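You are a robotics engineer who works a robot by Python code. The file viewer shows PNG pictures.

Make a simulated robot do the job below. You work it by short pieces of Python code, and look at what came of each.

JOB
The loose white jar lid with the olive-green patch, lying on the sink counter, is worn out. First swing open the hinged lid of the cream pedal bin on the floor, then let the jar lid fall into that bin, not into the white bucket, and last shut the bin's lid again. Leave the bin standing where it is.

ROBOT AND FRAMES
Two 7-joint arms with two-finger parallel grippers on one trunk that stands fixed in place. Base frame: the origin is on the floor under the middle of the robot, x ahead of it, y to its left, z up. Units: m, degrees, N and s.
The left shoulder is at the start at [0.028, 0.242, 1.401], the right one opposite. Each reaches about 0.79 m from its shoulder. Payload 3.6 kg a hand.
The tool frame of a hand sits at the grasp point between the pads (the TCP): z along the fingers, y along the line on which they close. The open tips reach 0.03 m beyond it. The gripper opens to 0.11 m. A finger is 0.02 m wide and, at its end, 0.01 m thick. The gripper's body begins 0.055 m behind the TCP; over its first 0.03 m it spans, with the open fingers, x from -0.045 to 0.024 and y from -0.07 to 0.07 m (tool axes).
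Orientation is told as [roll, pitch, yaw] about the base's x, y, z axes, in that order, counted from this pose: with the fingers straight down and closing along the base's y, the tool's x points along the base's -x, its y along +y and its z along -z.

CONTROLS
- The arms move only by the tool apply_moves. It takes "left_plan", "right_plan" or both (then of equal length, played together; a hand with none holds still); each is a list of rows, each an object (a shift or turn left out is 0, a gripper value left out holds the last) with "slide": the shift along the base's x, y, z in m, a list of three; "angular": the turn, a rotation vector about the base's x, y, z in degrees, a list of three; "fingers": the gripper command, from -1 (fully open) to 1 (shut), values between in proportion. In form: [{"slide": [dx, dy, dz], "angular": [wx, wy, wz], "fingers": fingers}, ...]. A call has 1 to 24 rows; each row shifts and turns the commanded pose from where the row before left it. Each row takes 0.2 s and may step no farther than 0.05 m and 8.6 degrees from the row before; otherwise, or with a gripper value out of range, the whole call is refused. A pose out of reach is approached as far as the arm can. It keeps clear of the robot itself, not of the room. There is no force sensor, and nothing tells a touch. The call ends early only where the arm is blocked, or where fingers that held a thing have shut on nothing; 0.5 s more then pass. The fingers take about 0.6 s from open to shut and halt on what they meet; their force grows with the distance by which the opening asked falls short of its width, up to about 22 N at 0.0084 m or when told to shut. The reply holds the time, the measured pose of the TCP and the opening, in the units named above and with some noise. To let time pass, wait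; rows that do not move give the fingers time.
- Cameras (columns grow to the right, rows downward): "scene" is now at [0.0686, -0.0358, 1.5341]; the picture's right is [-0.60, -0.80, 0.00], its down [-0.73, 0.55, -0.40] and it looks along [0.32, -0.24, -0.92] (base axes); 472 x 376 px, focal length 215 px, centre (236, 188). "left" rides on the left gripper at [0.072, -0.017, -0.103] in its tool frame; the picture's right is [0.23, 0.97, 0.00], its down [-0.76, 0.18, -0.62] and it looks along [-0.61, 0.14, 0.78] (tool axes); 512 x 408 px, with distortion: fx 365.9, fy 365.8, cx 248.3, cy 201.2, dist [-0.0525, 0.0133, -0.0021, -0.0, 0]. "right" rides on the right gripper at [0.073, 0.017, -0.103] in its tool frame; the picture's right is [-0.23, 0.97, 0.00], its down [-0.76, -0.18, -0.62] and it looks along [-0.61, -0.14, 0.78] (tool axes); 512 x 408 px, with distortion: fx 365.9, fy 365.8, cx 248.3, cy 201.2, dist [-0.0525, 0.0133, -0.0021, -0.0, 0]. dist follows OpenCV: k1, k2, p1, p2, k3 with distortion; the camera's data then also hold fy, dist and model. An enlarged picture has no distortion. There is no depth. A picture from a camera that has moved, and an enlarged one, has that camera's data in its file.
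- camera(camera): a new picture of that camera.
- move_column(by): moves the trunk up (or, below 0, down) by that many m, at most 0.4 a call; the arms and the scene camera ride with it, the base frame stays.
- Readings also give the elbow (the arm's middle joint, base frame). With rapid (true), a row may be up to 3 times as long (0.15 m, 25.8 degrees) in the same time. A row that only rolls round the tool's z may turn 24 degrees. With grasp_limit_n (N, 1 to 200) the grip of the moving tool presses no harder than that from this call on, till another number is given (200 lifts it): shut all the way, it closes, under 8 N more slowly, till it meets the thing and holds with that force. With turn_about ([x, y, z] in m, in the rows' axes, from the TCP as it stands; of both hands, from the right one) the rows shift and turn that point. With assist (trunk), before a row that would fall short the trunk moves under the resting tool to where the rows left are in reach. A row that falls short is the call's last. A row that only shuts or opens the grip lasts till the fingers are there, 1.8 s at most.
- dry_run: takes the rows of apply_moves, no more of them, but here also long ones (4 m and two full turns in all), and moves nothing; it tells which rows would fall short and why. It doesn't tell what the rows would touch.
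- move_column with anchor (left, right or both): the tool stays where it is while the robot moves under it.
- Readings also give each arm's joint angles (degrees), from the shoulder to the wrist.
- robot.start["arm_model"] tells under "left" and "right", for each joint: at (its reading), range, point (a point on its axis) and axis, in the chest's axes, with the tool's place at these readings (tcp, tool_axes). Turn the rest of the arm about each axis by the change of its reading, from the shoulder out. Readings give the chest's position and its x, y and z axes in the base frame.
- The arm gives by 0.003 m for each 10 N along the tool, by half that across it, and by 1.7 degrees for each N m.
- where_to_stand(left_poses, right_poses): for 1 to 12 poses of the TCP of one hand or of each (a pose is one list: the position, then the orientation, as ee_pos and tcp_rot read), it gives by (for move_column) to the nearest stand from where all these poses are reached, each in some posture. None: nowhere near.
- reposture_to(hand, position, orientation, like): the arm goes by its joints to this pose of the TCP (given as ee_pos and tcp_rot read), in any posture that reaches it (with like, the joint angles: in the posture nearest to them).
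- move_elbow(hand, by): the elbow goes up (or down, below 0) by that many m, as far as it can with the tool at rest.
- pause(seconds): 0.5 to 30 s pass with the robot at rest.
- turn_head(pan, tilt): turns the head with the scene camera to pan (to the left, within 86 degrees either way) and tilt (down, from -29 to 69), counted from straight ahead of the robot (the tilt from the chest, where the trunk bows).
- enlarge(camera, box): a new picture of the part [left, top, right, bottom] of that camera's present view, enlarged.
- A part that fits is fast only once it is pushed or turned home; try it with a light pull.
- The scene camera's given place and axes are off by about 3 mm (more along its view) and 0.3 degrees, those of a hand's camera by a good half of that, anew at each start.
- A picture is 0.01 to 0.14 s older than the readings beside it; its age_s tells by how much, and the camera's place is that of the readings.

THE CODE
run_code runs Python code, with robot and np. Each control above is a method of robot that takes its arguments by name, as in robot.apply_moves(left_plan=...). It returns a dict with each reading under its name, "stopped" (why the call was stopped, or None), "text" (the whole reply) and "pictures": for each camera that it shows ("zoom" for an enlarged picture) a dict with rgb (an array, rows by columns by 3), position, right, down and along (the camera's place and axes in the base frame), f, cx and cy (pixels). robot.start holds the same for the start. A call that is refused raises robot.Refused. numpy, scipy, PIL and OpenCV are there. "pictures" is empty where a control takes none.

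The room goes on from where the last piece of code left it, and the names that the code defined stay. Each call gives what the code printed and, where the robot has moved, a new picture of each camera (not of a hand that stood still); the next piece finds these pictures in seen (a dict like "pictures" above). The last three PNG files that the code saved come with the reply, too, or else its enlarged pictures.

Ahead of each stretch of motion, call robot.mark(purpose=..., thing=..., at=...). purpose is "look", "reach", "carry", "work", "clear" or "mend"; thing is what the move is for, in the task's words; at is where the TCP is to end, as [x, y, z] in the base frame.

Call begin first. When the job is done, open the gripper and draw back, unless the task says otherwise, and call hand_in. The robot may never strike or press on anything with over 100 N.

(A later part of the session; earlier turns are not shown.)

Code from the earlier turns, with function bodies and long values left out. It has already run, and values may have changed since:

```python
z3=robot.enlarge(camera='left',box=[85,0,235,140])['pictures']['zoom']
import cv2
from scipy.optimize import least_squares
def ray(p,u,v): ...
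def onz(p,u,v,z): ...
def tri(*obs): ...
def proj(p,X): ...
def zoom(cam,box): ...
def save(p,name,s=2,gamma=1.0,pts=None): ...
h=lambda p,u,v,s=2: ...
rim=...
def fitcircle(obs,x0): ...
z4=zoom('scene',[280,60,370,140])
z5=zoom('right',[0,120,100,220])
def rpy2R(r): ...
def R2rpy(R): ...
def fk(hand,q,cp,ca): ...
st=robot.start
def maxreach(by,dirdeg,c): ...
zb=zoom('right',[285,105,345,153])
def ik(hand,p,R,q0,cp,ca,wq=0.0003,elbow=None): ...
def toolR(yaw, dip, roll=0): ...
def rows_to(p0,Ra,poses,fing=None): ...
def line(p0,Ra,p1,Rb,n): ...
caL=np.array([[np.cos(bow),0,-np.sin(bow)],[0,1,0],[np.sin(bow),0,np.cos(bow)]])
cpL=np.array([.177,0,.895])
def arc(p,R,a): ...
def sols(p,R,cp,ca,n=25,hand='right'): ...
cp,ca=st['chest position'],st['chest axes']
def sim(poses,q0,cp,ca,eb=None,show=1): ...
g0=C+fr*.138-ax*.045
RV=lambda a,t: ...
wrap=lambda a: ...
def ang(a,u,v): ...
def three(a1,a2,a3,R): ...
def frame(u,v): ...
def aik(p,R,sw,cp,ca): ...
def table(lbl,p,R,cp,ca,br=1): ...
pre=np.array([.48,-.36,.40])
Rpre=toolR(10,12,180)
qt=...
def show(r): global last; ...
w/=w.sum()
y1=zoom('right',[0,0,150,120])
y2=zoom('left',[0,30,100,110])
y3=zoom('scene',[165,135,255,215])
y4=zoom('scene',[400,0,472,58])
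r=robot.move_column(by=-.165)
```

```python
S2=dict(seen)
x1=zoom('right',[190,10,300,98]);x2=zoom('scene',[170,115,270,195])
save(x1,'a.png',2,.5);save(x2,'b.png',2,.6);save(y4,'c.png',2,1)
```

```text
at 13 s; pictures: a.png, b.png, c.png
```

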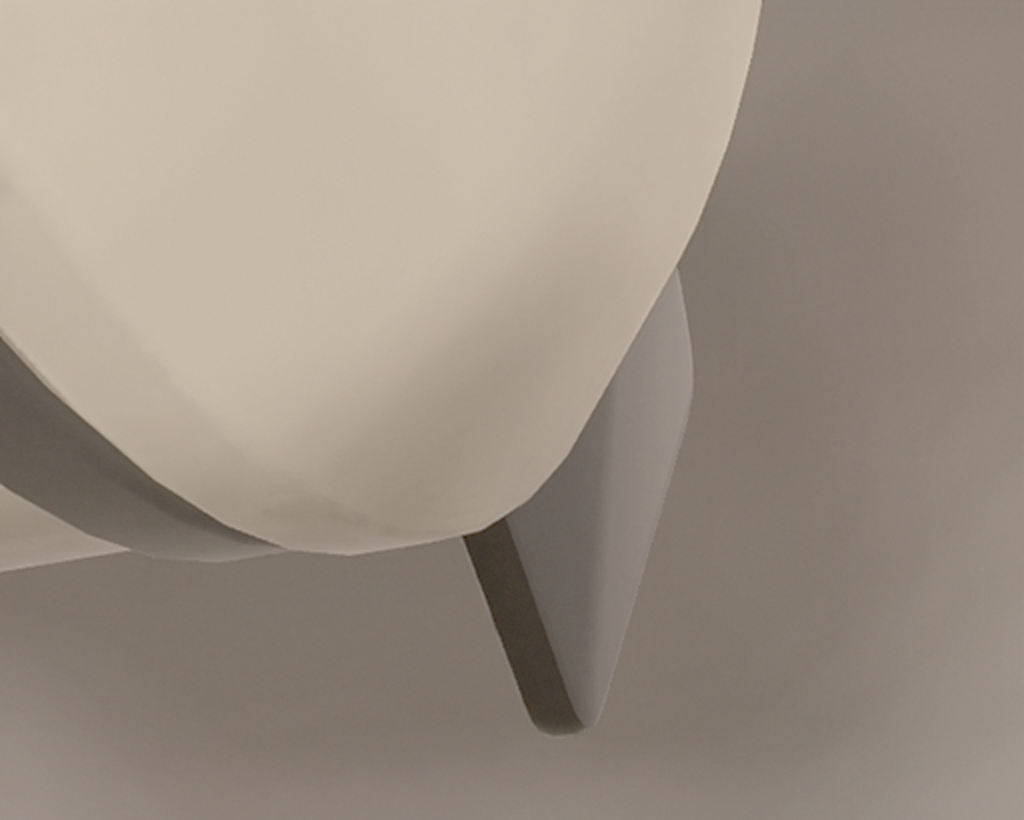

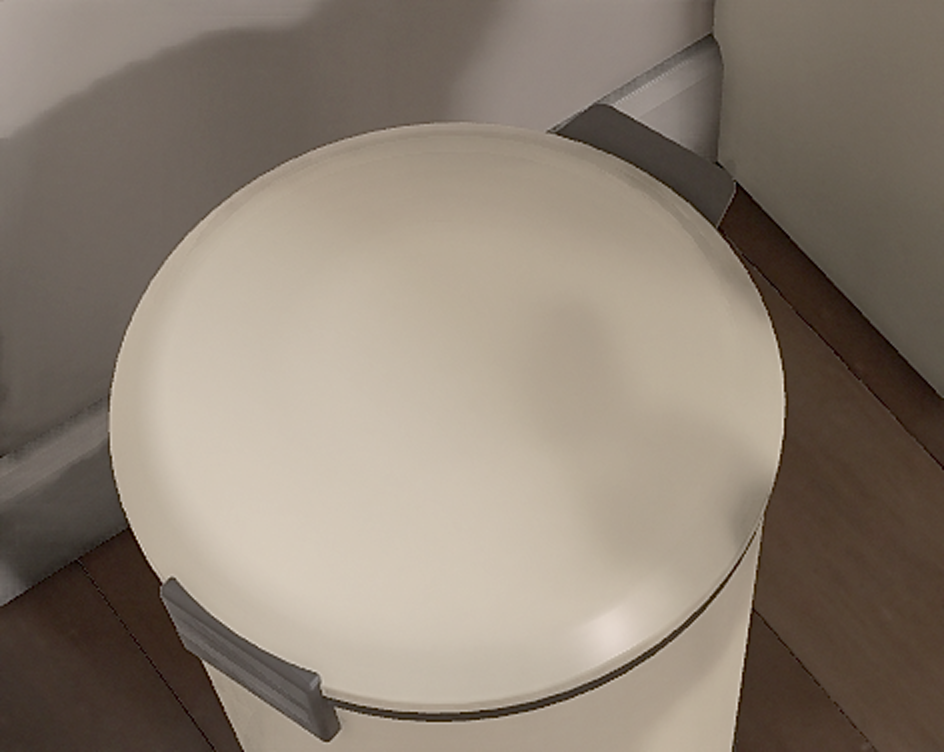

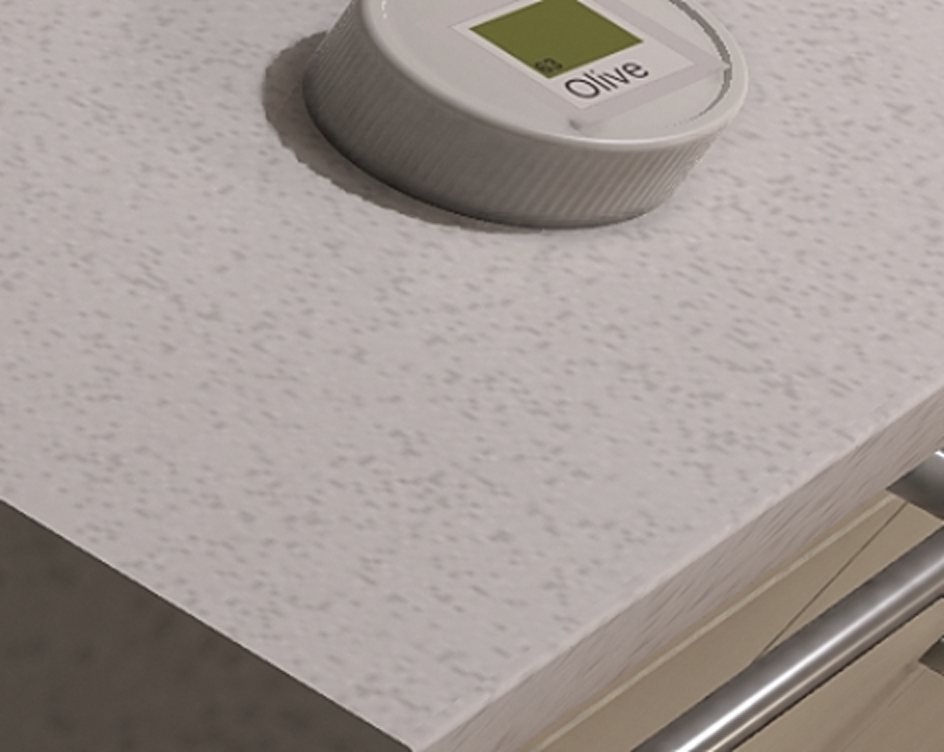

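```python
np.set_printoptions(precision=4,suppress=True,linewidth=150)
tn,e=tri(h(x1,590,725),h(y1,608,770),h(zb,279,295));print('tab near corner',tn,e)
print(tri(h(x1,590,725),h(y1,608,770)))
tf,e=tri(h(x1,692,395),h(y1,786,548),h(zb,450,607));print('tab far corner',tf,e)
print(tri(h(x1,692,395),h(y1,786,548)))
print('root',onz(*h(y1,487,657),tn[2]),onz(*h(zb,398,184),tn[2]))
print('scene',onz(*h(x2,735,182),tn[2]),onz(*h(x2,600,103),tn[2]))
print('hinge near top',tri(h(y2,20,380),h(z3,749,376)),tri(h(y2,20,380),h(x2,310,688)))
print('hinge near bot',tri(h(y2,188,276),h(z3,760,342)),tri(h(y2,188,276),h(x2,327,741)))
print('hinge far top',tri(h(y2,228,795),h(z3,773,531)),tri(h(y2,228,795),h(x2,162,587)))
rim2=[h(x2,*q) for q in [(108,420),(135,300),(230,185),(450,122),(640,170),(750,275),(786,400),(755,530),(650,650),(440,712),(135,545)]]
def fitc_z(obs,z):
    P=np.array([onz(*o,z)[:2] for o in obs]);r=least_squares(lambda x:np.linalg.norm(P-x[:2],axis=1)-x[2],[*P.mean(0),.1]);return r.x,np.std(r.fun)
for z in (.36,.365,.37):print(z,fitc_z(rim2,z),fitc_z(rim[11:23],z),fitc_z(rim[23:],z))
print('patch 63',tri(h(y4,550,79),h(z5,159,399),h(z4,503,394)),tri(h(y4,468,29),h(z5,220,504),h(z4,478,367)))
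```

```text
tab near corner [ 0.6663 -0.3676  0.3557] [0.0012, 0.0016, 0.001]
(array([ 0.6616, -0.3668,  0.3578]), [0.0007, 0.0007])
tab far corner [ 0.7268 -0.3489  0.3554] [0.0014, 0.0016, 0.0011]
(array([ 0.721 , -0.3486,  0.3575]), [0.0008, 0.0008])
root [ 0.6503 -0.3464  0.3557] [ 0.6532 -0.347   0.3557]
scene [ 0.6698 -0.3698  0.3557] [ 0.7325 -0.3506  0.3557]
hinge near top (array([ 0.5779, -0.1164,  0.3626]), [0.0005, 0.0005]) (array([ 0.5813, -0.1171,  0.3626]), [0.0035, 0.0035])
hinge near bot (array([ 0.579 , -0.1168,  0.3111]), [0.0013, 0.0013]) (array([ 0.5817, -0.1169,  0.3125]), [0.0043, 0.0043])
hinge far top (array([ 0.6422, -0.0964,  0.3624]), [0.0005, 0.0005]) (array([ 0.6452, -0.0969,  0.3627]), [0.0032, 0.0032])
0.36 (array([ 0.6551, -0.2224,  0.1261]), np.float64(0.0013058563243320048)) (array([ 0.65  , -0.2227,  0.1259]), np.float64(0.0015616020512859866)) (array([ 0.6474, -0.2239,  0.1258]), np.float64(0.0006055743286332405))
0.365 (array([ 0.6523, -0.2209,  0.1251]), np.float64(0.0012956367569166927)) (array([ 0.6475, -0.2237,  0.1251]), np.float64(0.0015526118264656953)) (array([ 0.6453, -0.223 ,  0.1251]), np.float64(0.000602196892333024))
0.37 (array([ 0.6495, -0.2195,  0.1241]), np.float64(0.0012854171895013602)) (array([ 0.645 , -0.2247,  0.1244]), np.float64(0.0015436216016453863)) (array([ 0.6432, -0.2221,  0.1244]), np.float64(0.0005988194560327657))
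patch 63 (array([ 0.3574, -0.6885,  0.9229]), [0.0004, 0.0025, 0.0021]) (array([ 0.3736, -0.6917,  0.9224]), [0.0004, 0.0026, 0.0023])
at 13 s; pictures: none, as the robot has not moved
```

```python
C=np.array([.649,-.2235,.355]);yaw=17.5
ax=np.array([np.cos(np.radians(yaw)),np.sin(np.radians(yaw)),0]);fr=np.array([ax[1],-ax[0],0]);H=C-fr*.122+[0,0,-.003]
g0=C+fr*.1365-ax*.034+[0,0,.002];Rg=toolR(12,8,180);print(g0)
def cur(r=None,hand='right'):
    r=r or last;return np.array(r[hand+'_ee_pos']),rpy2R(r[hand+'_tcp_rot'])
F=lambda w:float(np.clip(1-w/.055,-1,1))
pc,Rc=cur()
ad=np.array([np.cos(np.radians(12)),np.sin(np.radians(12)),0])
p1=g0-ad*.05
poses=line(pc,Rc,p1,Rg,5)
dr=robot.dry_run(right_plan=rows_to(pc,Rc,poses+[(g0,Rg)]+[arc(g0,Rg,a) for a in range(7,113,7)]));print(dr['text'])
if 'every row' in dr['text']:
    robot.mark(purpose='reach',thing='tab of the hinged lid of the cream pedal bin',at=[float(v) for v in g0])
    show(robot.apply_moves(right_plan=rows_to(pc,Rc,poses,[F(w) for w in (.09,.07,.05,.03,.03)])))
    save(zoom('right',[130,0,370,192]),'a.png',2,.6);save(zoom('scene',[190,105,290,185]),'b.png',2,.6)
```

```text
[ 0.6576 -0.3639  0.357 ]
every row is in reach
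time: 14.7
left_ee_pos: [0.4008, 0.2252, 0.5998]
left_tcp_rot: [0.0, 9.7, -0.2]
left_grip_width: 0.1097
left_joint angles: [104.5, 62.2, -95.1, 143.1, 111.5, -103.7, 113.8]
left_elbow: [0.366, 0.503, 0.8252]
right_ee_pos: [0.6091, -0.3758, 0.358]
right_tcp_rot: [82.3, 0.1, -77.8]
right_grip_width: 0.0302
right_joint angles: [36.9, 35.9, -43.0, 50.9, 26.4, 49.2, 84.0]
right_elbow: [0.252, -0.408, 0.6141]
right joints allow a turn about the tool's z of: [100.0, -290.0]
trunk travel left (down, up): [0.0, 0.763]
chest position: [0.1862, -0.0004, 0.8866]
chest axes: [[0.8557, -0.0001, -0.5175], [0.0001, 1.0, 0.0001], [0.5175, -0.0002, 0.8557]]
head pan, tilt: [-36.8, 66.2]
at 15 s; pictures: scene, right, a.png, b.png
```

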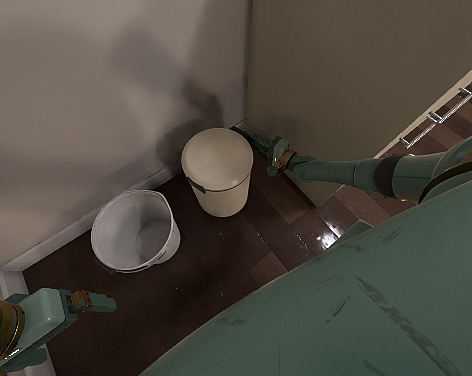

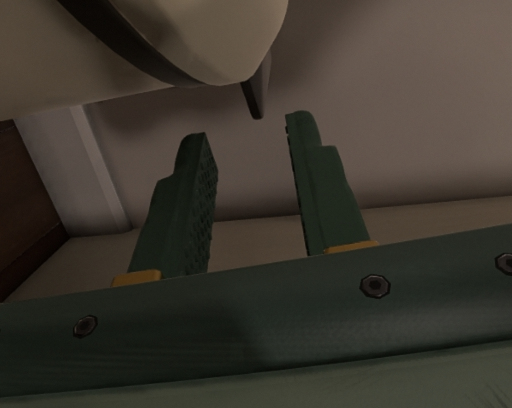

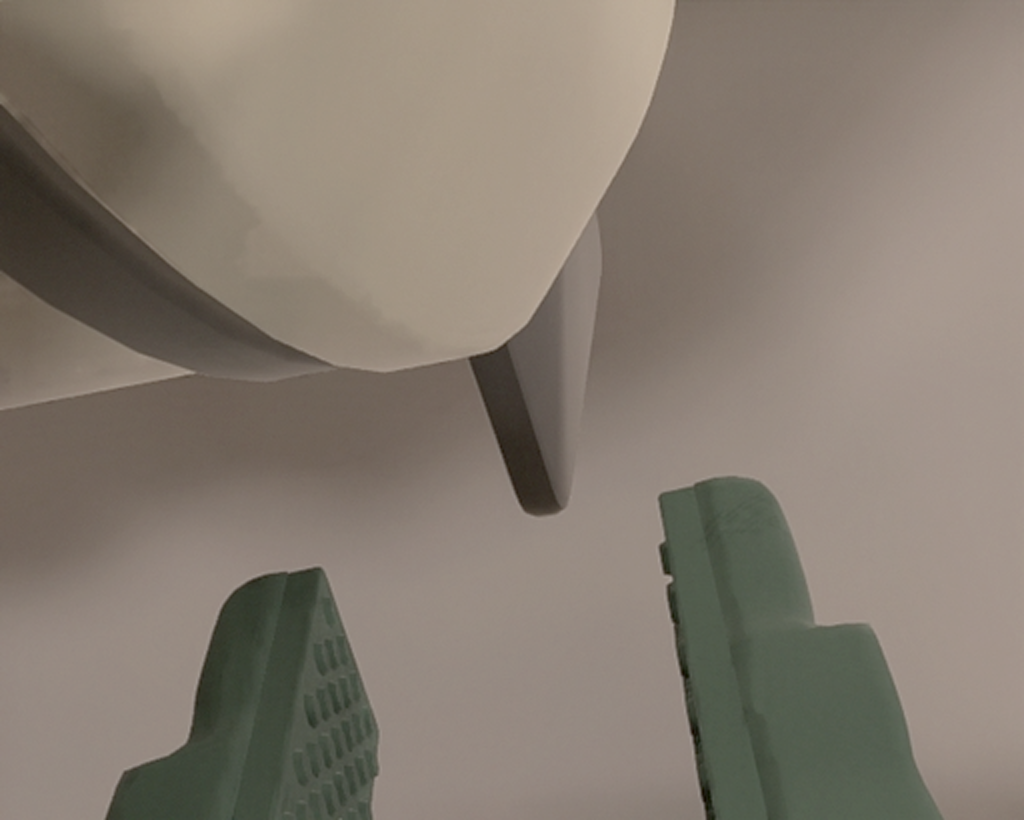

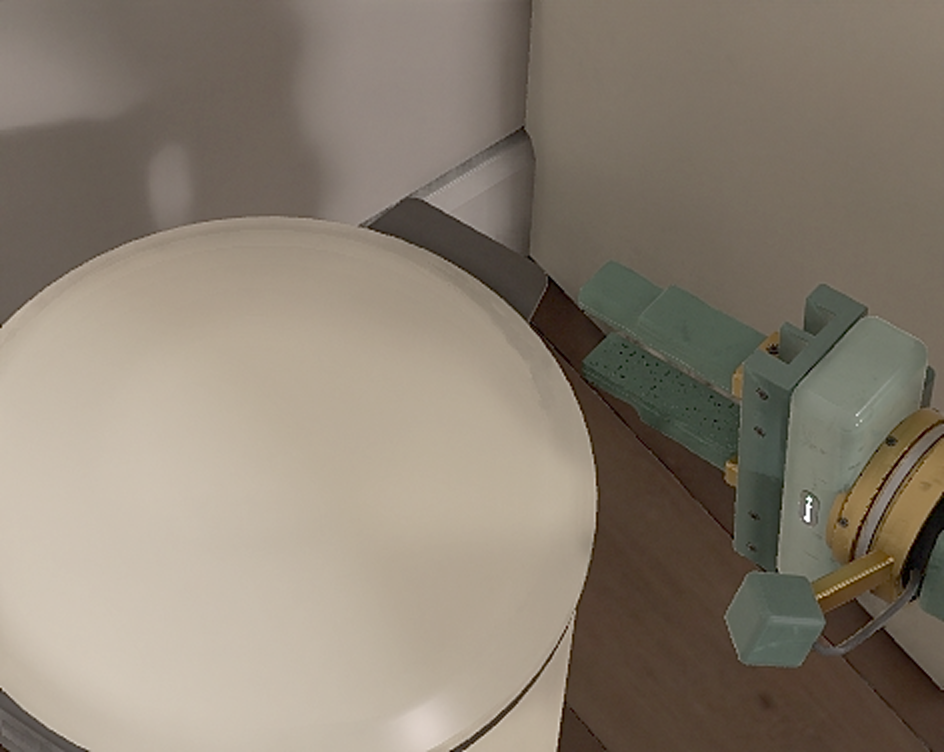

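```python
w1=zoom('right',[130,0,370,192])
pc,Rc=cur()
print(2*proj(w1,[pc+Rc@v for v in ([.01,-.015,.03],[-.01,-.015,.03],[.01,.015,.03])])+.5)
def hd(o,c=C):
    p,d=ray(*o);n=np.array([-d[1],d[0]]);n/=np.linalg.norm(n);t=((c-p)[:2]@d[:2])/(d[:2]@d[:2]);return abs((c-p)[:2]@n),p+d*t
print('lid',hd(h(w1,385,372)),hd(h(x1,350,554)),hd(h(y1,240,697)))
print('ring',hd(h(w1,265,381)),'body',hd(h(w1,100,391)))
print('tab corner',tri(h(w1,563,507),h(x1,590,725),h(y1,608,770)),tri(h(w1,563,507),h(y1,608,770),h(zb,279,295)))
for q in ((470,358),(505,343),(522,508),(557,500)):
    o,d=ray(*h(w1,*q));t=(-.036-(o-C)@ax)/(d@ax);X=o+d*t;print(X,(X-C)@fr)
```

```text
[[326.9188 548.6454]
 [384.4199 719.0825]
 [636.0182 482.1713]]
lid (np.float64(0.12252058547832556), array([ 0.6319, -0.3448,  0.3493])) (np.float64(0.1233610207761925), array([ 0.6304, -0.3455,  0.3498])) (np.float64(0.12128216986992676), array([ 0.6313, -0.3435,  0.3316]))
ring (np.float64(0.1214426631272309), array([ 0.633 , -0.3439,  0.3377])) body (np.float64(0.11967566021483597), array([ 0.6348, -0.3423,  0.3208]))
tab corner (array([ 0.6624, -0.3668,  0.3572]), [0.0004, 0.0009, 0.0006]) (array([ 0.6665, -0.3673,  0.3555]), [0.0007, 0.0014, 0.0009])
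[ 0.6504 -0.3476  0.3528] 0.11872225218104925
[ 0.6501 -0.3467  0.3566] 0.1178398634665931
[ 0.6557 -0.3644  0.3539] 0.1363736124795917
[ 0.6556 -0.3641  0.3578] 0.1360636474034805
at 15 s; pictures: 236_zoom.png
```

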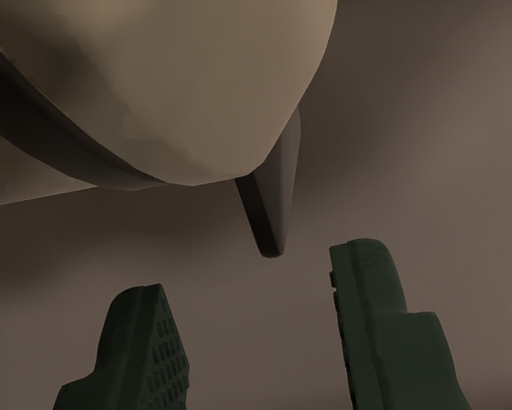

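```python
g0=C+fr*.1355-ax*.034;g0[2]=.3575
pc,Rc=cur()
rows=rows_to(pc,Rc,line(pc,Rc,g0,Rg,3)+[(g0,Rg)],[F(.03),F(.028),F(.022),F(.016)])
r=robot.apply_moves(right_plan=rows);show(r)
A0=zoom('right',[130,60,370,252]);B0=zoom('scene',[160,105,290,225]);save(A0,'a.png',2,.6);pA0,RA0=cur()
if r['stopped'] is None:
    pc,Rc=cur()
    robot.mark(purpose='work',thing='swing open the hinged lid of the cream pedal bin',at=[float(v) for v in arc(g0,Rg,100)[0]])
    show(robot.apply_moves(right_plan=rows_to(pc,Rc,[arc(g0,Rg,a) for a in (2,5,9,14,19,24,29,34,39,42)])))
    A1=zoom('right',[130,60,370,252]);B1=zoom('scene',[160,105,290,225]);save(A1,'b.png',2,.6);save(B1,'c.png',2,.6)
```

```text
time: 15.9
left_ee_pos: [0.4003, 0.2238, 0.5996]
left_tcp_rot: [-0.1, 9.8, -0.1]
left_grip_width: 0.1097
left_joint angles: [104.4, 62.2, -95.1, 143.1, 111.5, -103.7, 113.8]
left_elbow: [0.3656, 0.5058, 0.8261]
right_ee_pos: [0.6575, -0.3606, 0.3549]
right_tcp_rot: [81.8, -0.2, -78.1]
right_grip_width: 0.0156
right_joint angles: [46.1, 30.3, -46.3, 40.0, 23.7, 48.5, 87.7]
right_elbow: [0.2926, -0.3785, 0.6116]
right joints allow a turn about the tool's z of: [90.0, -290.0]
trunk travel left (down, up): [0.0, 0.763]
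chest position: [0.1863, -0.0003, 0.8866]
chest axes: [[0.8556, 0.0, -0.5177], [0.0, 1.0, 0.0], [0.5177, 0.0, 0.8556]]
head pan, tilt: [-36.8, 66.2]
time: 18.9
left_ee_pos: [0.4003, 0.2237, 0.5995]
left_tcp_rot: [-0.1, 9.8, -0.1]
left_grip_width: 0.1097
left_joint angles: [104.4, 62.2, -95.1, 143.1, 111.5, -103.7, 113.8]
left_elbow: [0.3656, 0.5058, 0.8261]
right_ee_pos: [0.6348, -0.2975, 0.5296]
right_tcp_rot: [87.1, -41.5, -79.8]
right_grip_width: 0.0158
right_joint angles: [17.5, 22.2, -4.6, 101.5, 28.0, 2.9, 39.4]
right_elbow: [0.1609, -0.3576, 0.589]
right joints allow a turn about the tool's z of: [190.0, -310.0]
trunk travel left (down, up): [0.0, 0.763]
chest position: [0.1863, -0.0003, 0.8866]
chest axes: [[0.8556, 0.0, -0.5177], [0.0, 1.0, 0.0], [0.5177, 0.0, 0.8556]]
head pan, tilt: [-36.8, 66.2]
at 19 s; pictures: scene, right, a.png, b.png, c.png
```

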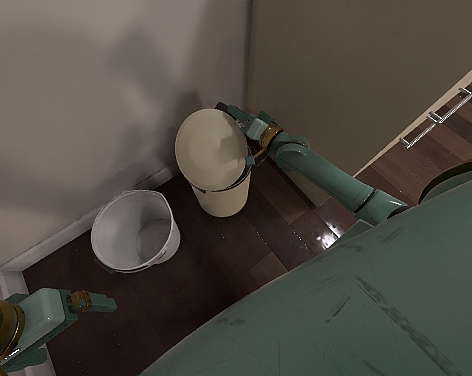

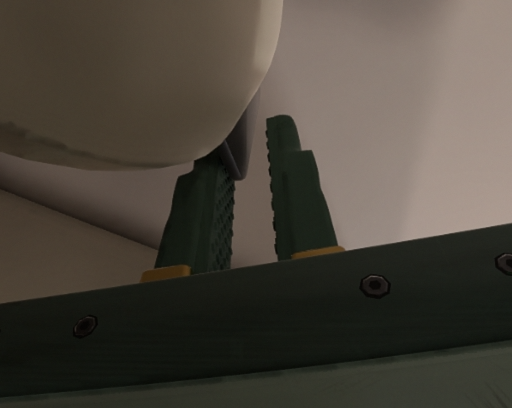

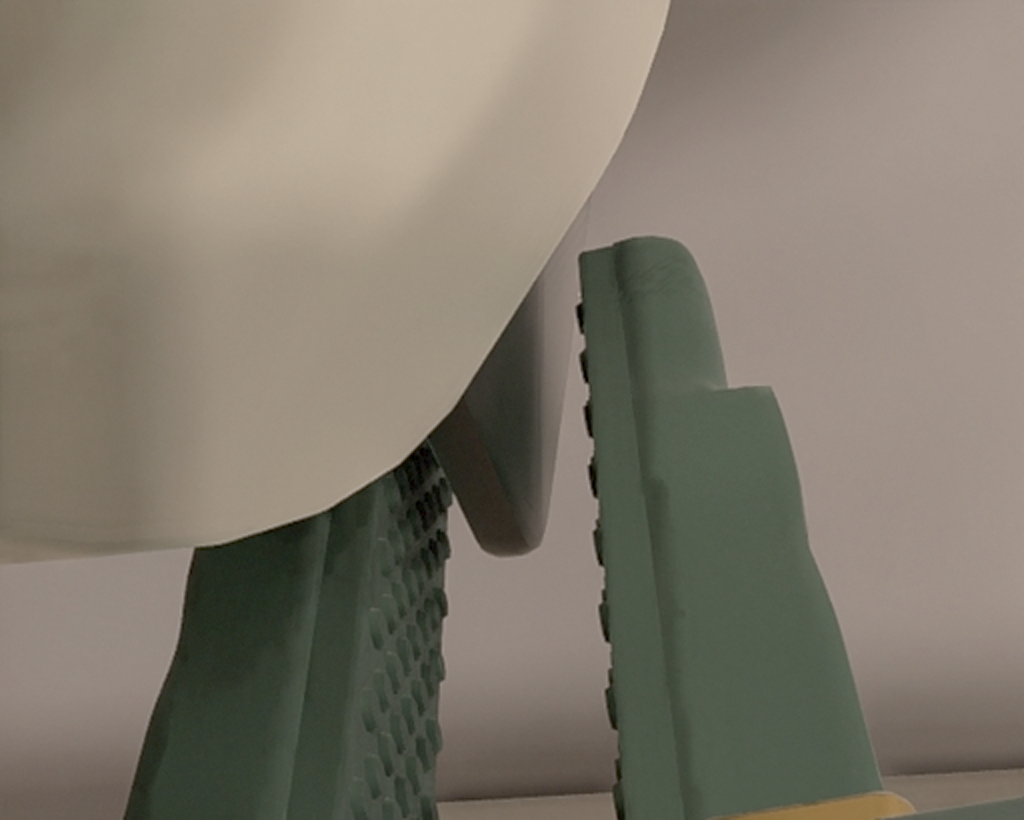

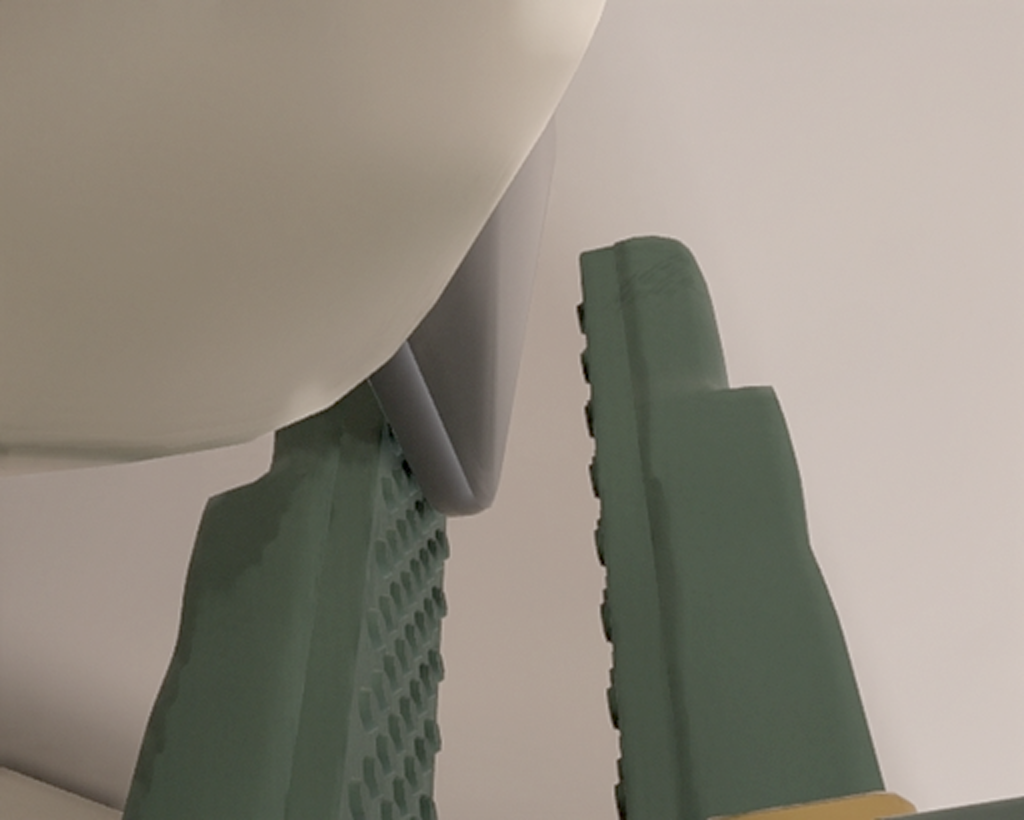

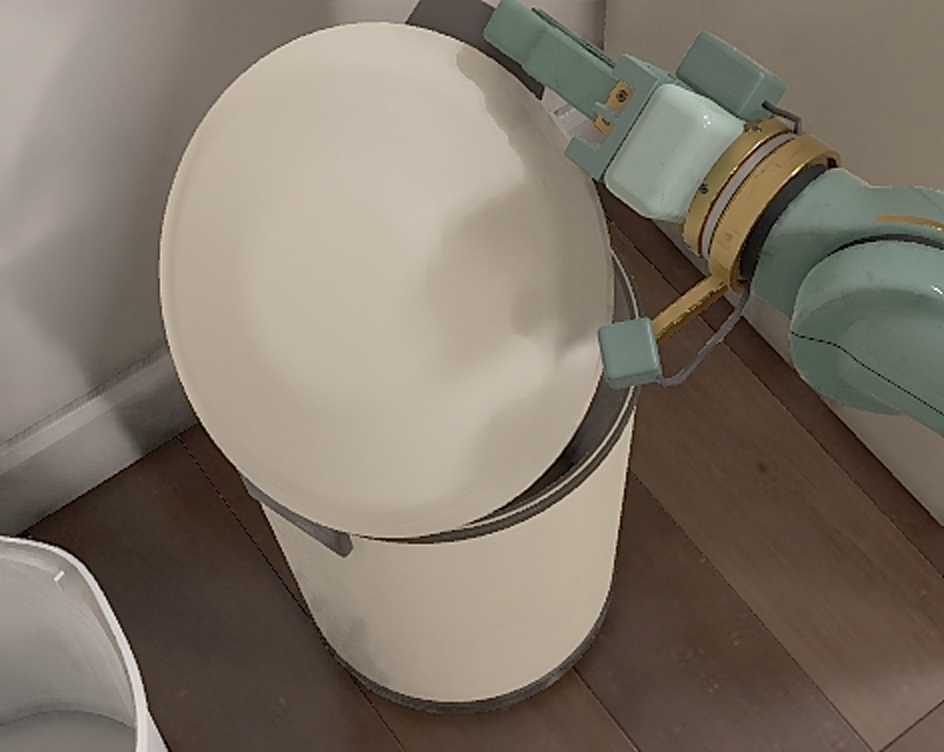

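```python
def intool(p,u,v,zt=0.002,pose=None):
    pc,Rc=pose or cur();o,d=ray(*h(p,u,v));o=Rc.T@(o-pc);d=Rc.T@d;return o+d*(zt-o[2])/d[2]
print(intool(A0,510,555,pose=(pA0,RA0)),intool(A1,462,516))
print(arc(g0,Rg,42)[0],R2rpy(arc(g0,Rg,42)[1]),arc(*cur(),-42)[0]-g0)
def shift(a,b,box):
    l,t,r_,bt=box;f=lambda p:cv2.cvtColor(p['rgb'],cv2.COLOR_RGB2GRAY).astype(np.float32)
    res=cv2.matchTemplate(f(b)[max(t-12,0):bt+12,l-12:r_+12],f(a)[t:bt,l:r_],cv2.TM_CCOEFF_NORMED);_,mx,_,loc=cv2.minMaxLoc(res);return loc[0]-12,loc[1]-12,round(mx,2)
print('base shift px',shift(B0,B1,(165,310,310,362)))
print([robot.camera(camera='right').get('right_ee_pos') for i in range(3)])
pc,Rc=cur()
print(robot.dry_run(right_plan=rows_to(pc,Rc,[arc(g0,Rg,a) for a in range(46,115,4)]))['text'])
cpL,caL=np.array(last['chest position']),np.array(last['chest axes'])
for a in (42,50,60,75,90,105): table(a,*arc(g0,Rg,a),cpL,caL)
```

```text
[-0.0067  0.0018  0.002 ] [-0.0001 -0.0026  0.002 ]
[ 0.6363 -0.2964  0.5284] [ 86.9324 -41.7629 -79.8827] [-0.0013 -0.0018  0.0005]
base shift px (0, 0, 0.99)
[None, None, None]
every row is in reach
42       |  -91  17  139 -0.29 |   36   3   30 -0.36 |   84  20  -14 -0.42 |   89  39  -16 -0.47 |   91  57  -16 -0.49 |   94  75  -15 -0.49
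50       | -105  14  145 -0.27 |  115   4  -59 -0.35 |   95  23  -38 -0.41 |   94  42  -34 -0.46 |   94  61  -32 -0.49 |   95  79  -30 -0.49
60       | -123  12  150 -0.25 |  126   9  -86 -0.33 |  102  28  -61 -0.40 |   97  47  -55 -0.46 |   96  66  -52 -0.48 |   95  85  -50 -0.48
75       | -144   9  150 -0.22 |  116  15 -103 -0.30 |  101  34  -87 -0.38 |   96  54  -82 -0.43 |   94  74  -80 -0.46 |   93  94  -79 -0.46
90       | -141   3  127 -0.19 |   97  18 -109 -0.27 |   92  38 -105 -0.34 |   90  59 -104 -0.39 |   89  79 -104 -0.42 |   88 100 -104 -0.42
105      |  -14   7  -24 -0.16 |   69  20 -105 -0.23 |   79  40 -116 -0.29 |   82  60 -120 -0.34 |   83  81 -122 -0.37 |   83 102 -125 -0.37
at 19 s; pictures: scene
```

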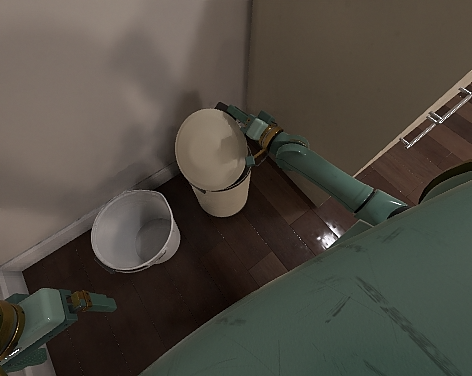

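```python
H[2]=.3475;g0=C+fr*.1345-ax*.034;g0[2]=.3575
pc,Rc=cur();off=pc-arc(g0,Rg,42)[0]
angs=(45,50,55,60,65,70,75,78,80)
poses=[(arc(g0,Rg,a)[0]+off*max(0,1-(i+1)/4),arc(g0,Rg,a)[1]) for i,a in enumerate(angs)]
show(robot.apply_moves(right_plan=rows_to(pc,Rc,poses)))
A2=zoom('right',[130,60,370,252]);B2=zoom('scene',[160,105,290,225]);save(A2,'b.png',2,.6);save(B2,'c.png',2,.6)
print(shift(B0,B2,(165,310,310,362)),arc(*cur(),-80)[0]-g0)
```

```text
time: 21.6
left_ee_pos: [0.4002, 0.2238, 0.5995]
left_tcp_rot: [-0.1, 9.8, -0.1]
left_grip_width: 0.1097
left_joint angles: [104.4, 62.2, -95.1, 143.1, 111.5, -103.7, 113.8]
left_elbow: [0.3656, 0.5058, 0.8261]
right_ee_pos: [0.589, -0.1499, 0.6026]
right_tcp_rot: [111.3, -78.5, -102.3]
right_grip_width: 0.0155
right_joint angles: [9.8, -2.4, -10.8, 119.1, -2.9, -5.0, 10.0]
right_elbow: [0.1183, -0.2208, 0.5761]
right joints allow a turn about the tool's z of: [80.0, -360.0]
trunk travel left (down, up): [0.0, 0.763]
chest position: [0.1863, -0.0002, 0.8866]
chest axes: [[0.8556, 0.0, -0.5176], [0.0, 1.0, -0.0001], [0.5176, 0.0001, 0.8556]]
head pan, tilt: [-36.8, 66.2]
(0, 0, 0.99) [-0.0009 -0.0009  0.001 ]
at 22 s; pictures: scene, right, b.png, c.png
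```

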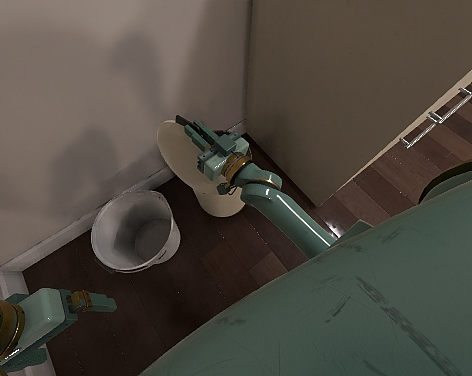

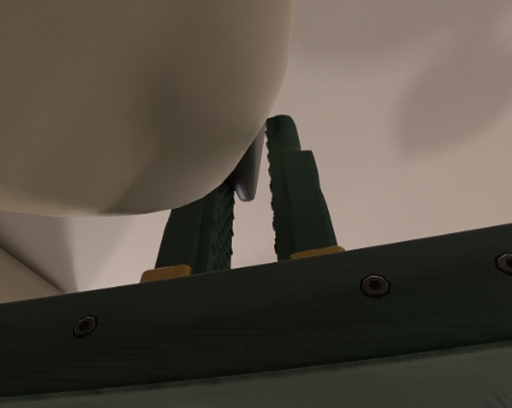

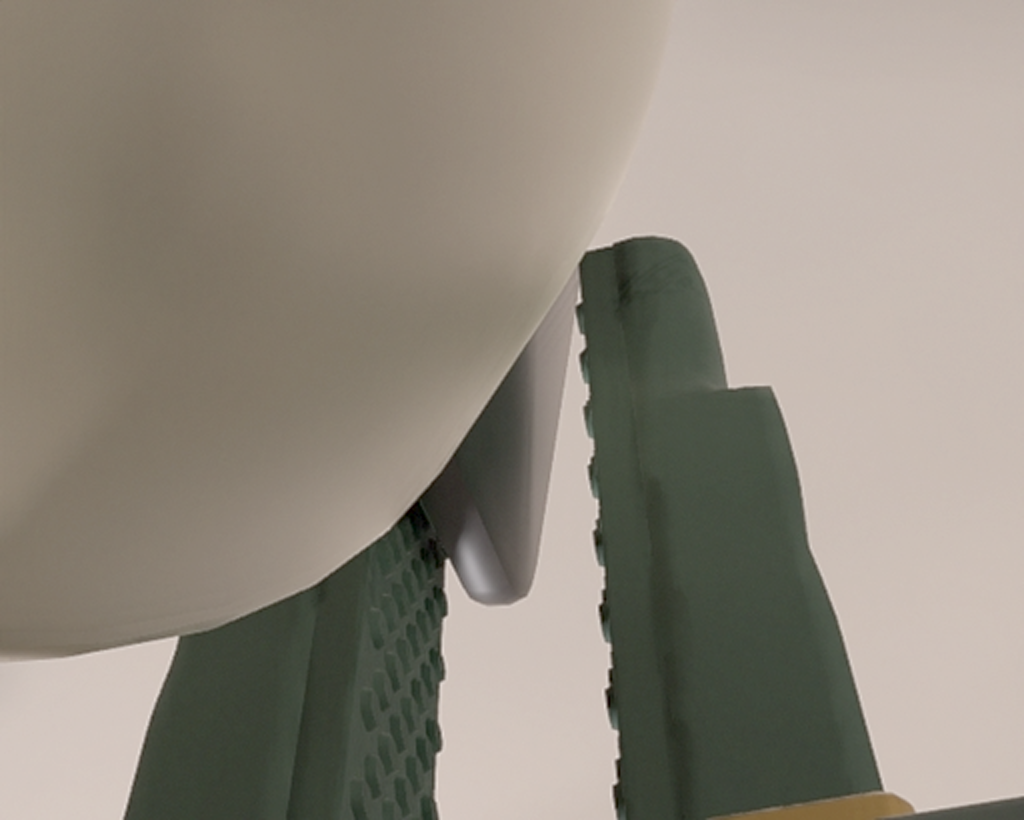

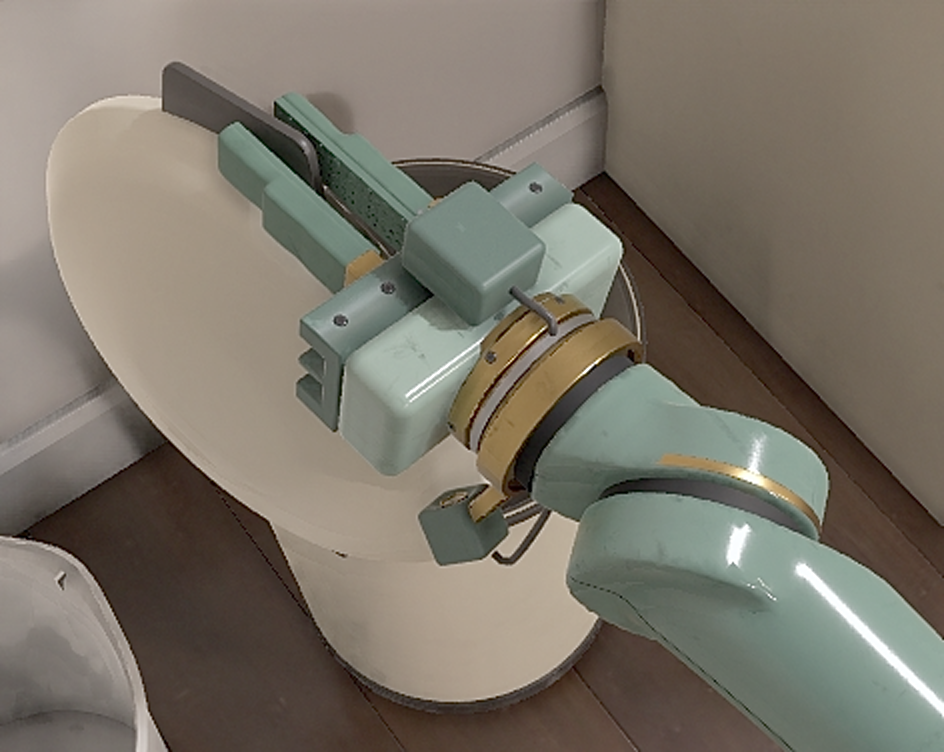

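```python
print(intool(A2,495,604))
pc,Rc=cur()
Z=zoom('scene',[165,105,225,153])
pts=[pc+Rc@np.array([x,y,z]) for x in(-.01,.01) for y in(-.008,.008) for z in np.linspace(-.03,.03,7)]
save(Z,'a.png',2,.6,pts)
X,e=tri(h(A2,495,604),h(B2,311,148));print(Rc.T@(X-pc),e)
X,e=tri(h(A2,583,255),h(B2,238,152));print(Rc.T@(X-pc),e)
```

```text
[-0.0103 -0.0035  0.002 ]
[-0.0145 -0.0052  0.0069] [0.0008, 0.0008]
[0.0039 0.0068 0.0334] [0.0019, 0.0019]
at 22 s; pictures: a.png
```

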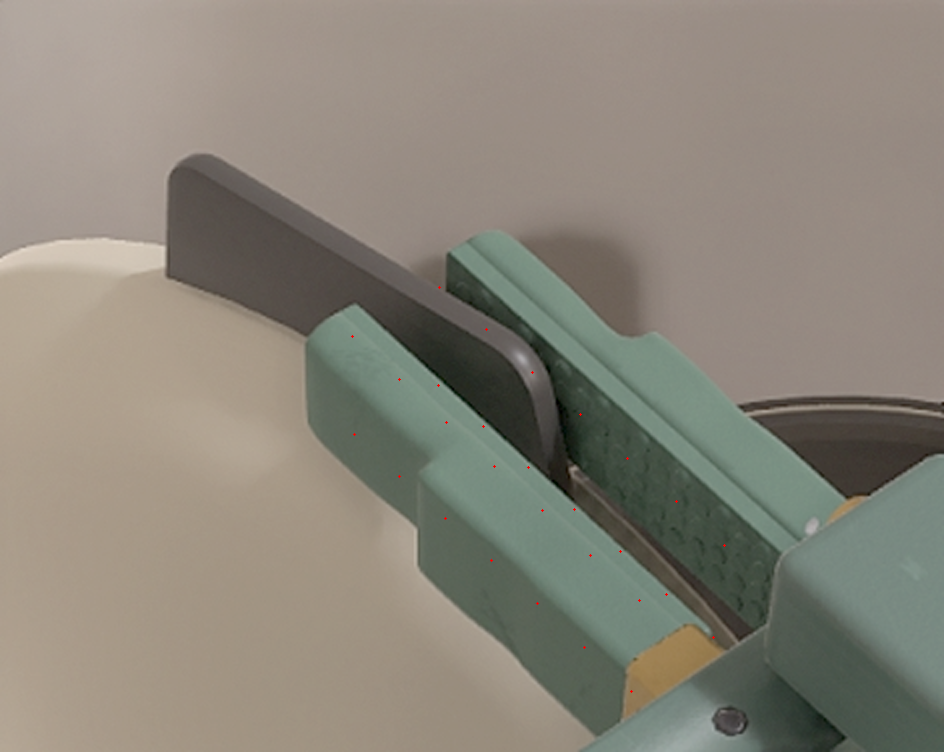

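```python
g1=g0+fr*.004
pc,Rc=cur();off=pc-arc(g1,Rg,80)[0]
angs=(82,85,88,91,93)
poses=[(arc(g1,Rg,a)[0]+off*max(0,1-(i+1)/2),arc(g1,Rg,a)[1]) for i,a in enumerate(angs)]
show(robot.apply_moves(right_plan=rows_to(pc,Rc,poses)))
A3=zoom('right',[130,60,370,252]);B3=zoom('scene',[160,105,290,225]);save(A3,'b.png',2,.6);save(zoom('scene',[130,105,270,225]),'c.png',2,.6)
print(shift(B0,B3,(165,320,280,362)),arc(*cur(),-93)[0]-g1)
```

```text
time: 24.3
left_ee_pos: [0.4003, 0.2238, 0.5995]
left_tcp_rot: [-0.1, 9.8, -0.1]
left_grip_width: 0.1097
left_joint angles: [104.3, 62.2, -95.1, 143.0, 111.4, -103.6, 113.7]
left_elbow: [0.3656, 0.5058, 0.8261]
right_ee_pos: [0.5748, -0.0961, 0.6084]
right_tcp_rot: [-157.1, -84.0, 166.7]
right_grip_width: 0.0155
right_joint angles: [13.4, 6.6, -27.7, 118.0, -76.9, -21.3, 80.3]
right_elbow: [0.1337, -0.2633, 0.5715]
right joints allow a turn about the tool's z of: [60.0, -360.0]
trunk travel left (down, up): [0.0, 0.763]
chest position: [0.186, -0.0002, 0.887]
chest axes: [[0.856, 0.0, -0.517], [0.0, 1.0, -0.0001], [0.517, 0.0001, 0.856]]
head pan, tilt: [-36.8, 66.2]
(0, 0, 0.84) [ 0.0018 -0.0007 -0.0019]
at 24 s; pictures: scene, right, b.png, c.png
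```

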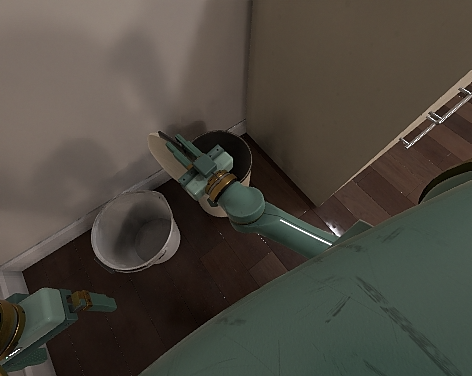

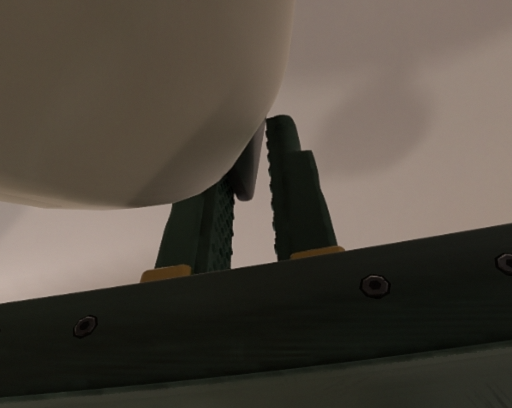

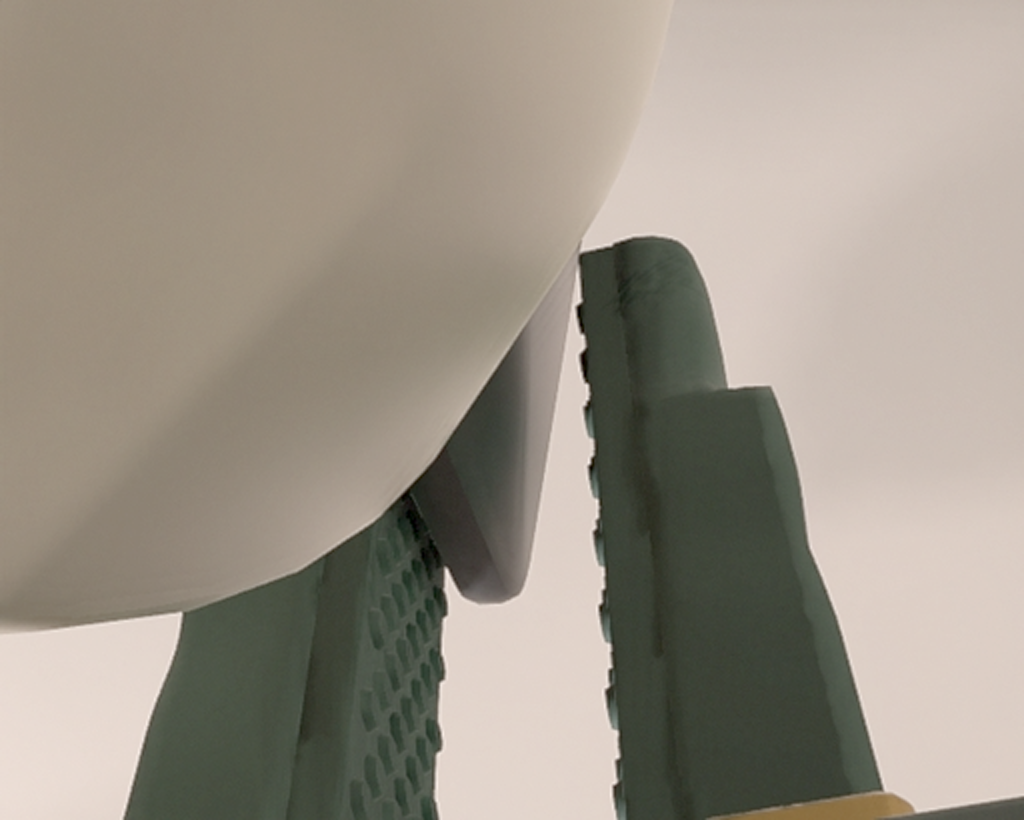

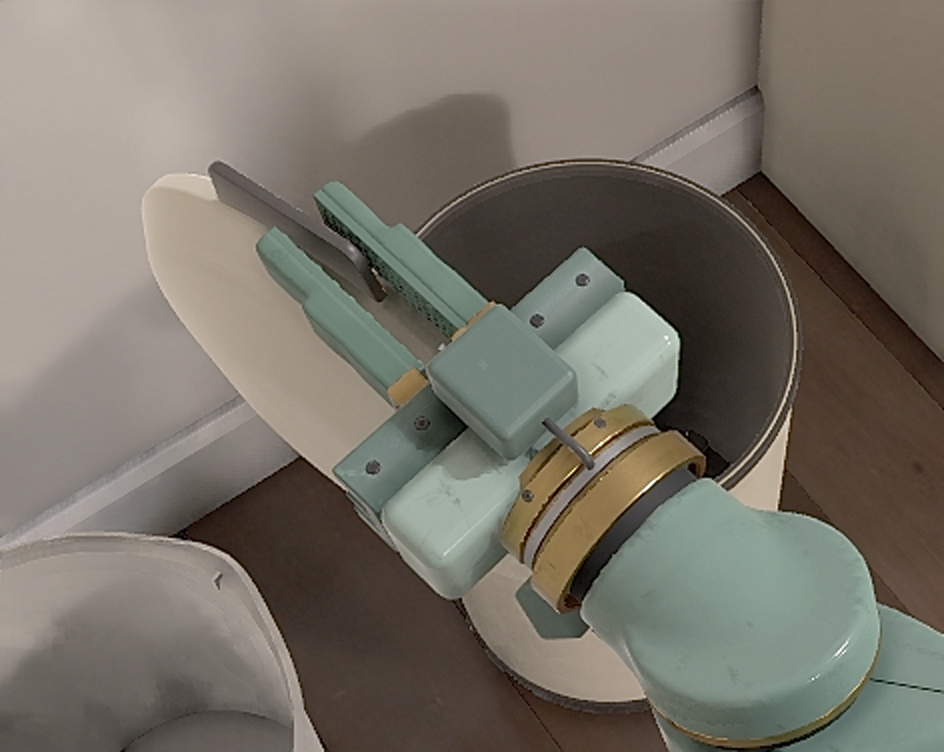

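```python
print('rim',shift(B2,B3,(200,70,262,88)))
pc,Rc=cur();off=pc-arc(g1,Rg,93)[0]
angs=(95,97.5,100)
poses=[(arc(g1,Rg,a)[0]+off*max(0,1-(i+1)/2),arc(g1,Rg,a)[1]) for i,a in enumerate(angs)]
show(robot.apply_moves(right_plan=rows_to(pc,Rc,poses)))
A4=zoom('right',[130,60,370,252]);B4=zoom('scene',[160,105,290,225]);save(A4,'b.png',2,.6);save(zoom('scene',[130,105,270,225]),'c.png',2,.6)
print(shift(B3,B4,(200,70,325,170)),arc(*cur(),-100)[0]-g1)
```

```text
rim (0, 0, 0.95)
time: 25.4
left_ee_pos: [0.4005, 0.2233, 0.599]
left_tcp_rot: [-0.1, 9.8, -0.1]
left_grip_width: 0.1097
left_joint angles: [104.3, 62.0, -95.2, 143.0, 111.3, -103.6, 114.0]
left_elbow: [0.3669, 0.5025, 0.8252]
right_ee_pos: [0.5635, -0.0665, 0.6032]
right_tcp_rot: [-128.2, -78.5, 138.0]
right_grip_width: 0.0165
right_joint angles: [13.6, 4.9, -32.2, 114.8, -90.0, -24.4, 85.2]
right_elbow: [0.1333, -0.2561, 0.5726]
right joints allow a turn about the tool's z of: [80.0, -260.0]
trunk travel left (down, up): [0.0, 0.763]
chest position: [0.1861, -0.0006, 0.887]
chest axes: [[0.856, 0.0, -0.517], [0.0002, 1.0, 0.0003], [0.517, -0.0004, 0.856]]
head pan, tilt: [-36.8, 66.2]
(1, 6, 0.41) [-0.0001 -0.0007 -0.0018]
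at 25 s; pictures: scene, right, b.png, c.png
```

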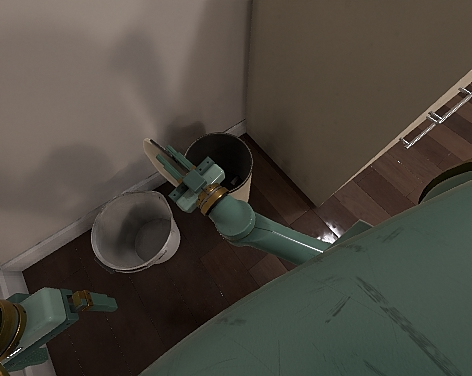

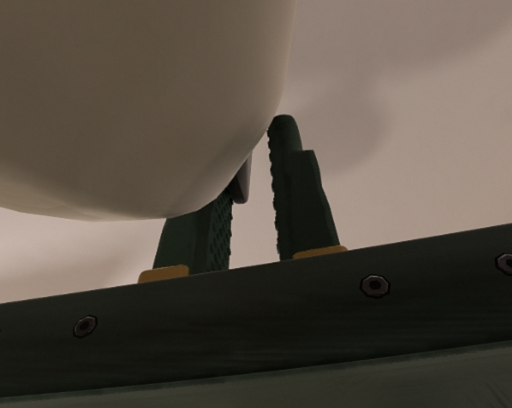

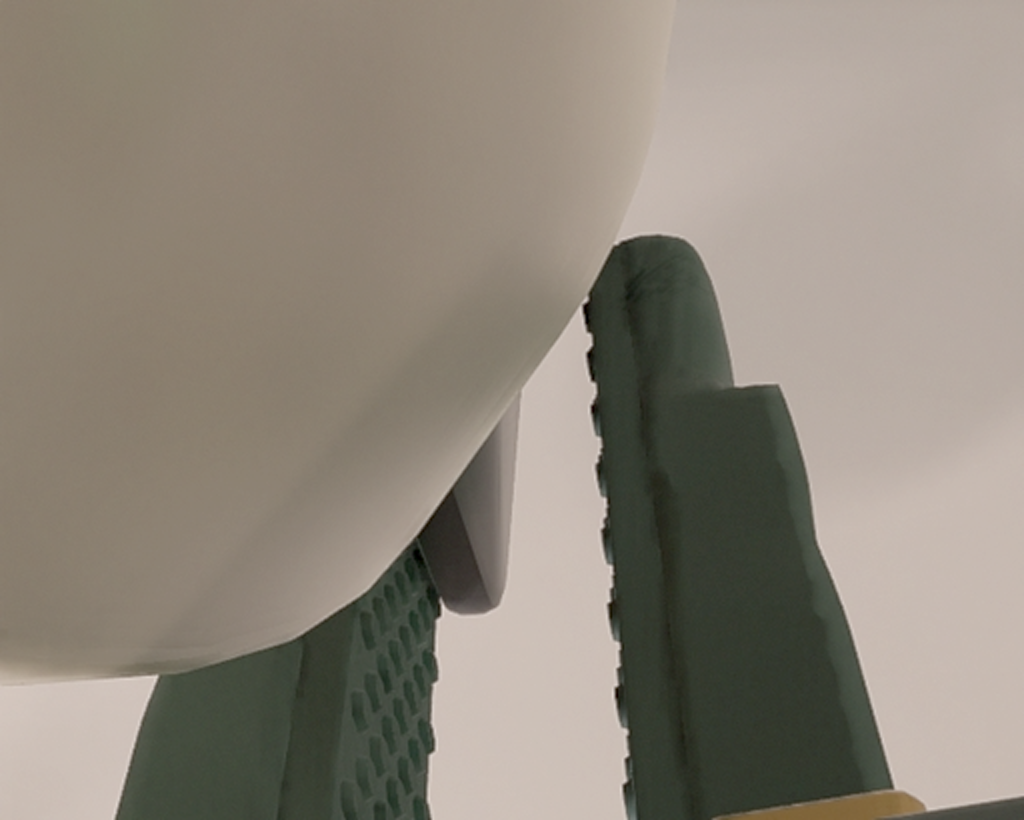

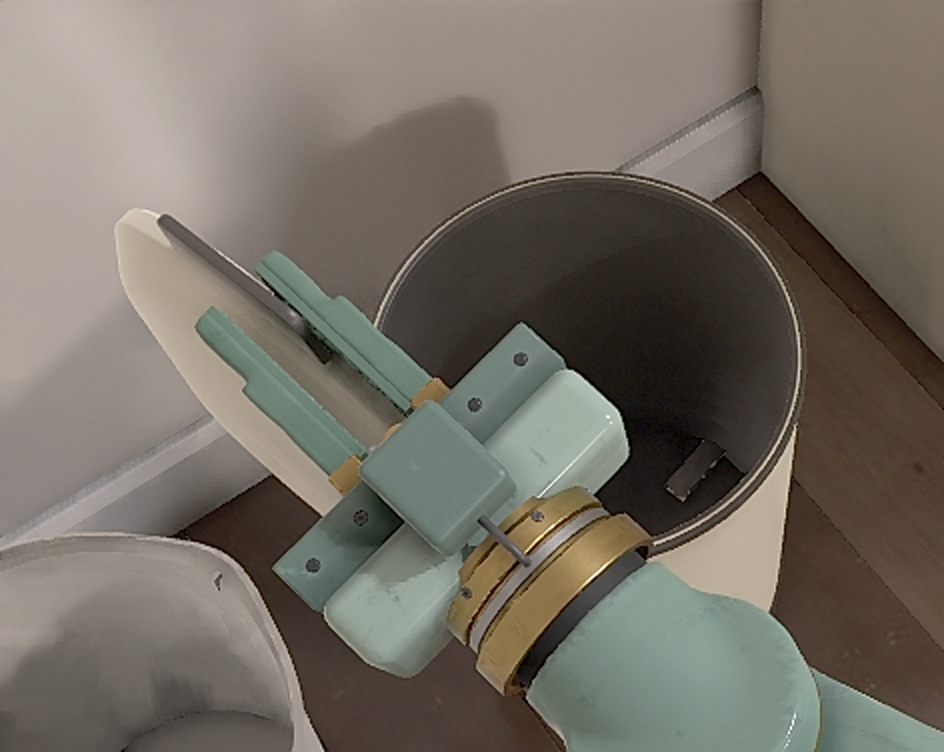

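```python
pc,Rc=cur()
g2=g1+fr*.003
robot.mark(purpose='clear',thing='hinged lid of the cream pedal bin',at=[float(v) for v in arc(g2,Rg,96)[0]])
off=pc-arc(g2,Rg,100)[0]
angs=(99.2,98.4,97.6,96.8,96)
poses=[(arc(g2,Rg,a)[0]+off*max(0,1-(i+1)/5),arc(g2,Rg,a)[1]) for i,a in enumerate(angs)]
show(robot.apply_moves(right_plan=rows_to(pc,Rc,poses,[F(w) for w in (.020,.026,.033,.041,.05)])))
A5=zoom('right',[130,60,370,252]);B5=zoom('scene',[160,105,290,225]);save(A5,'b.png',2,.6);Z5=zoom('scene',[130,105,270,225]);save(Z5,'c.png',2,.6)
print(shift(B3,B5,(200,70,325,170)))
```

```text
time: 26.9
left_ee_pos: [0.4005, 0.224, 0.5998]
left_tcp_rot: [-0.1, 9.8, -0.1]
left_grip_width: 0.1097
left_joint angles: [104.4, 62.0, -95.1, 142.9, 111.5, -103.7, 113.9]
left_elbow: [0.3658, 0.504, 0.8266]
right_ee_pos: [0.5676, -0.079, 0.6064]
right_tcp_rot: [-140.5, -81.8, 150.6]
right_grip_width: 0.0496
right_joint angles: [12.7, 4.9, -29.3, 116.8, -84.4, -21.1, 82.6]
right_elbow: [0.1307, -0.2505, 0.575]
right joints allow a turn about the tool's z of: [90.0, -360.0]
trunk travel left (down, up): [0.0, 0.763]
chest position: [0.186, -0.0001, 0.887]
chest axes: [[0.856, 0.0, -0.517], [0.0, 1.0, -0.0001], [0.517, 0.0001, 0.856]]
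head pan, tilt: [-36.8, 66.2]
(-12, 12, 0.57)
at 27 s; pictures: scene, right, b.png, c.png
```

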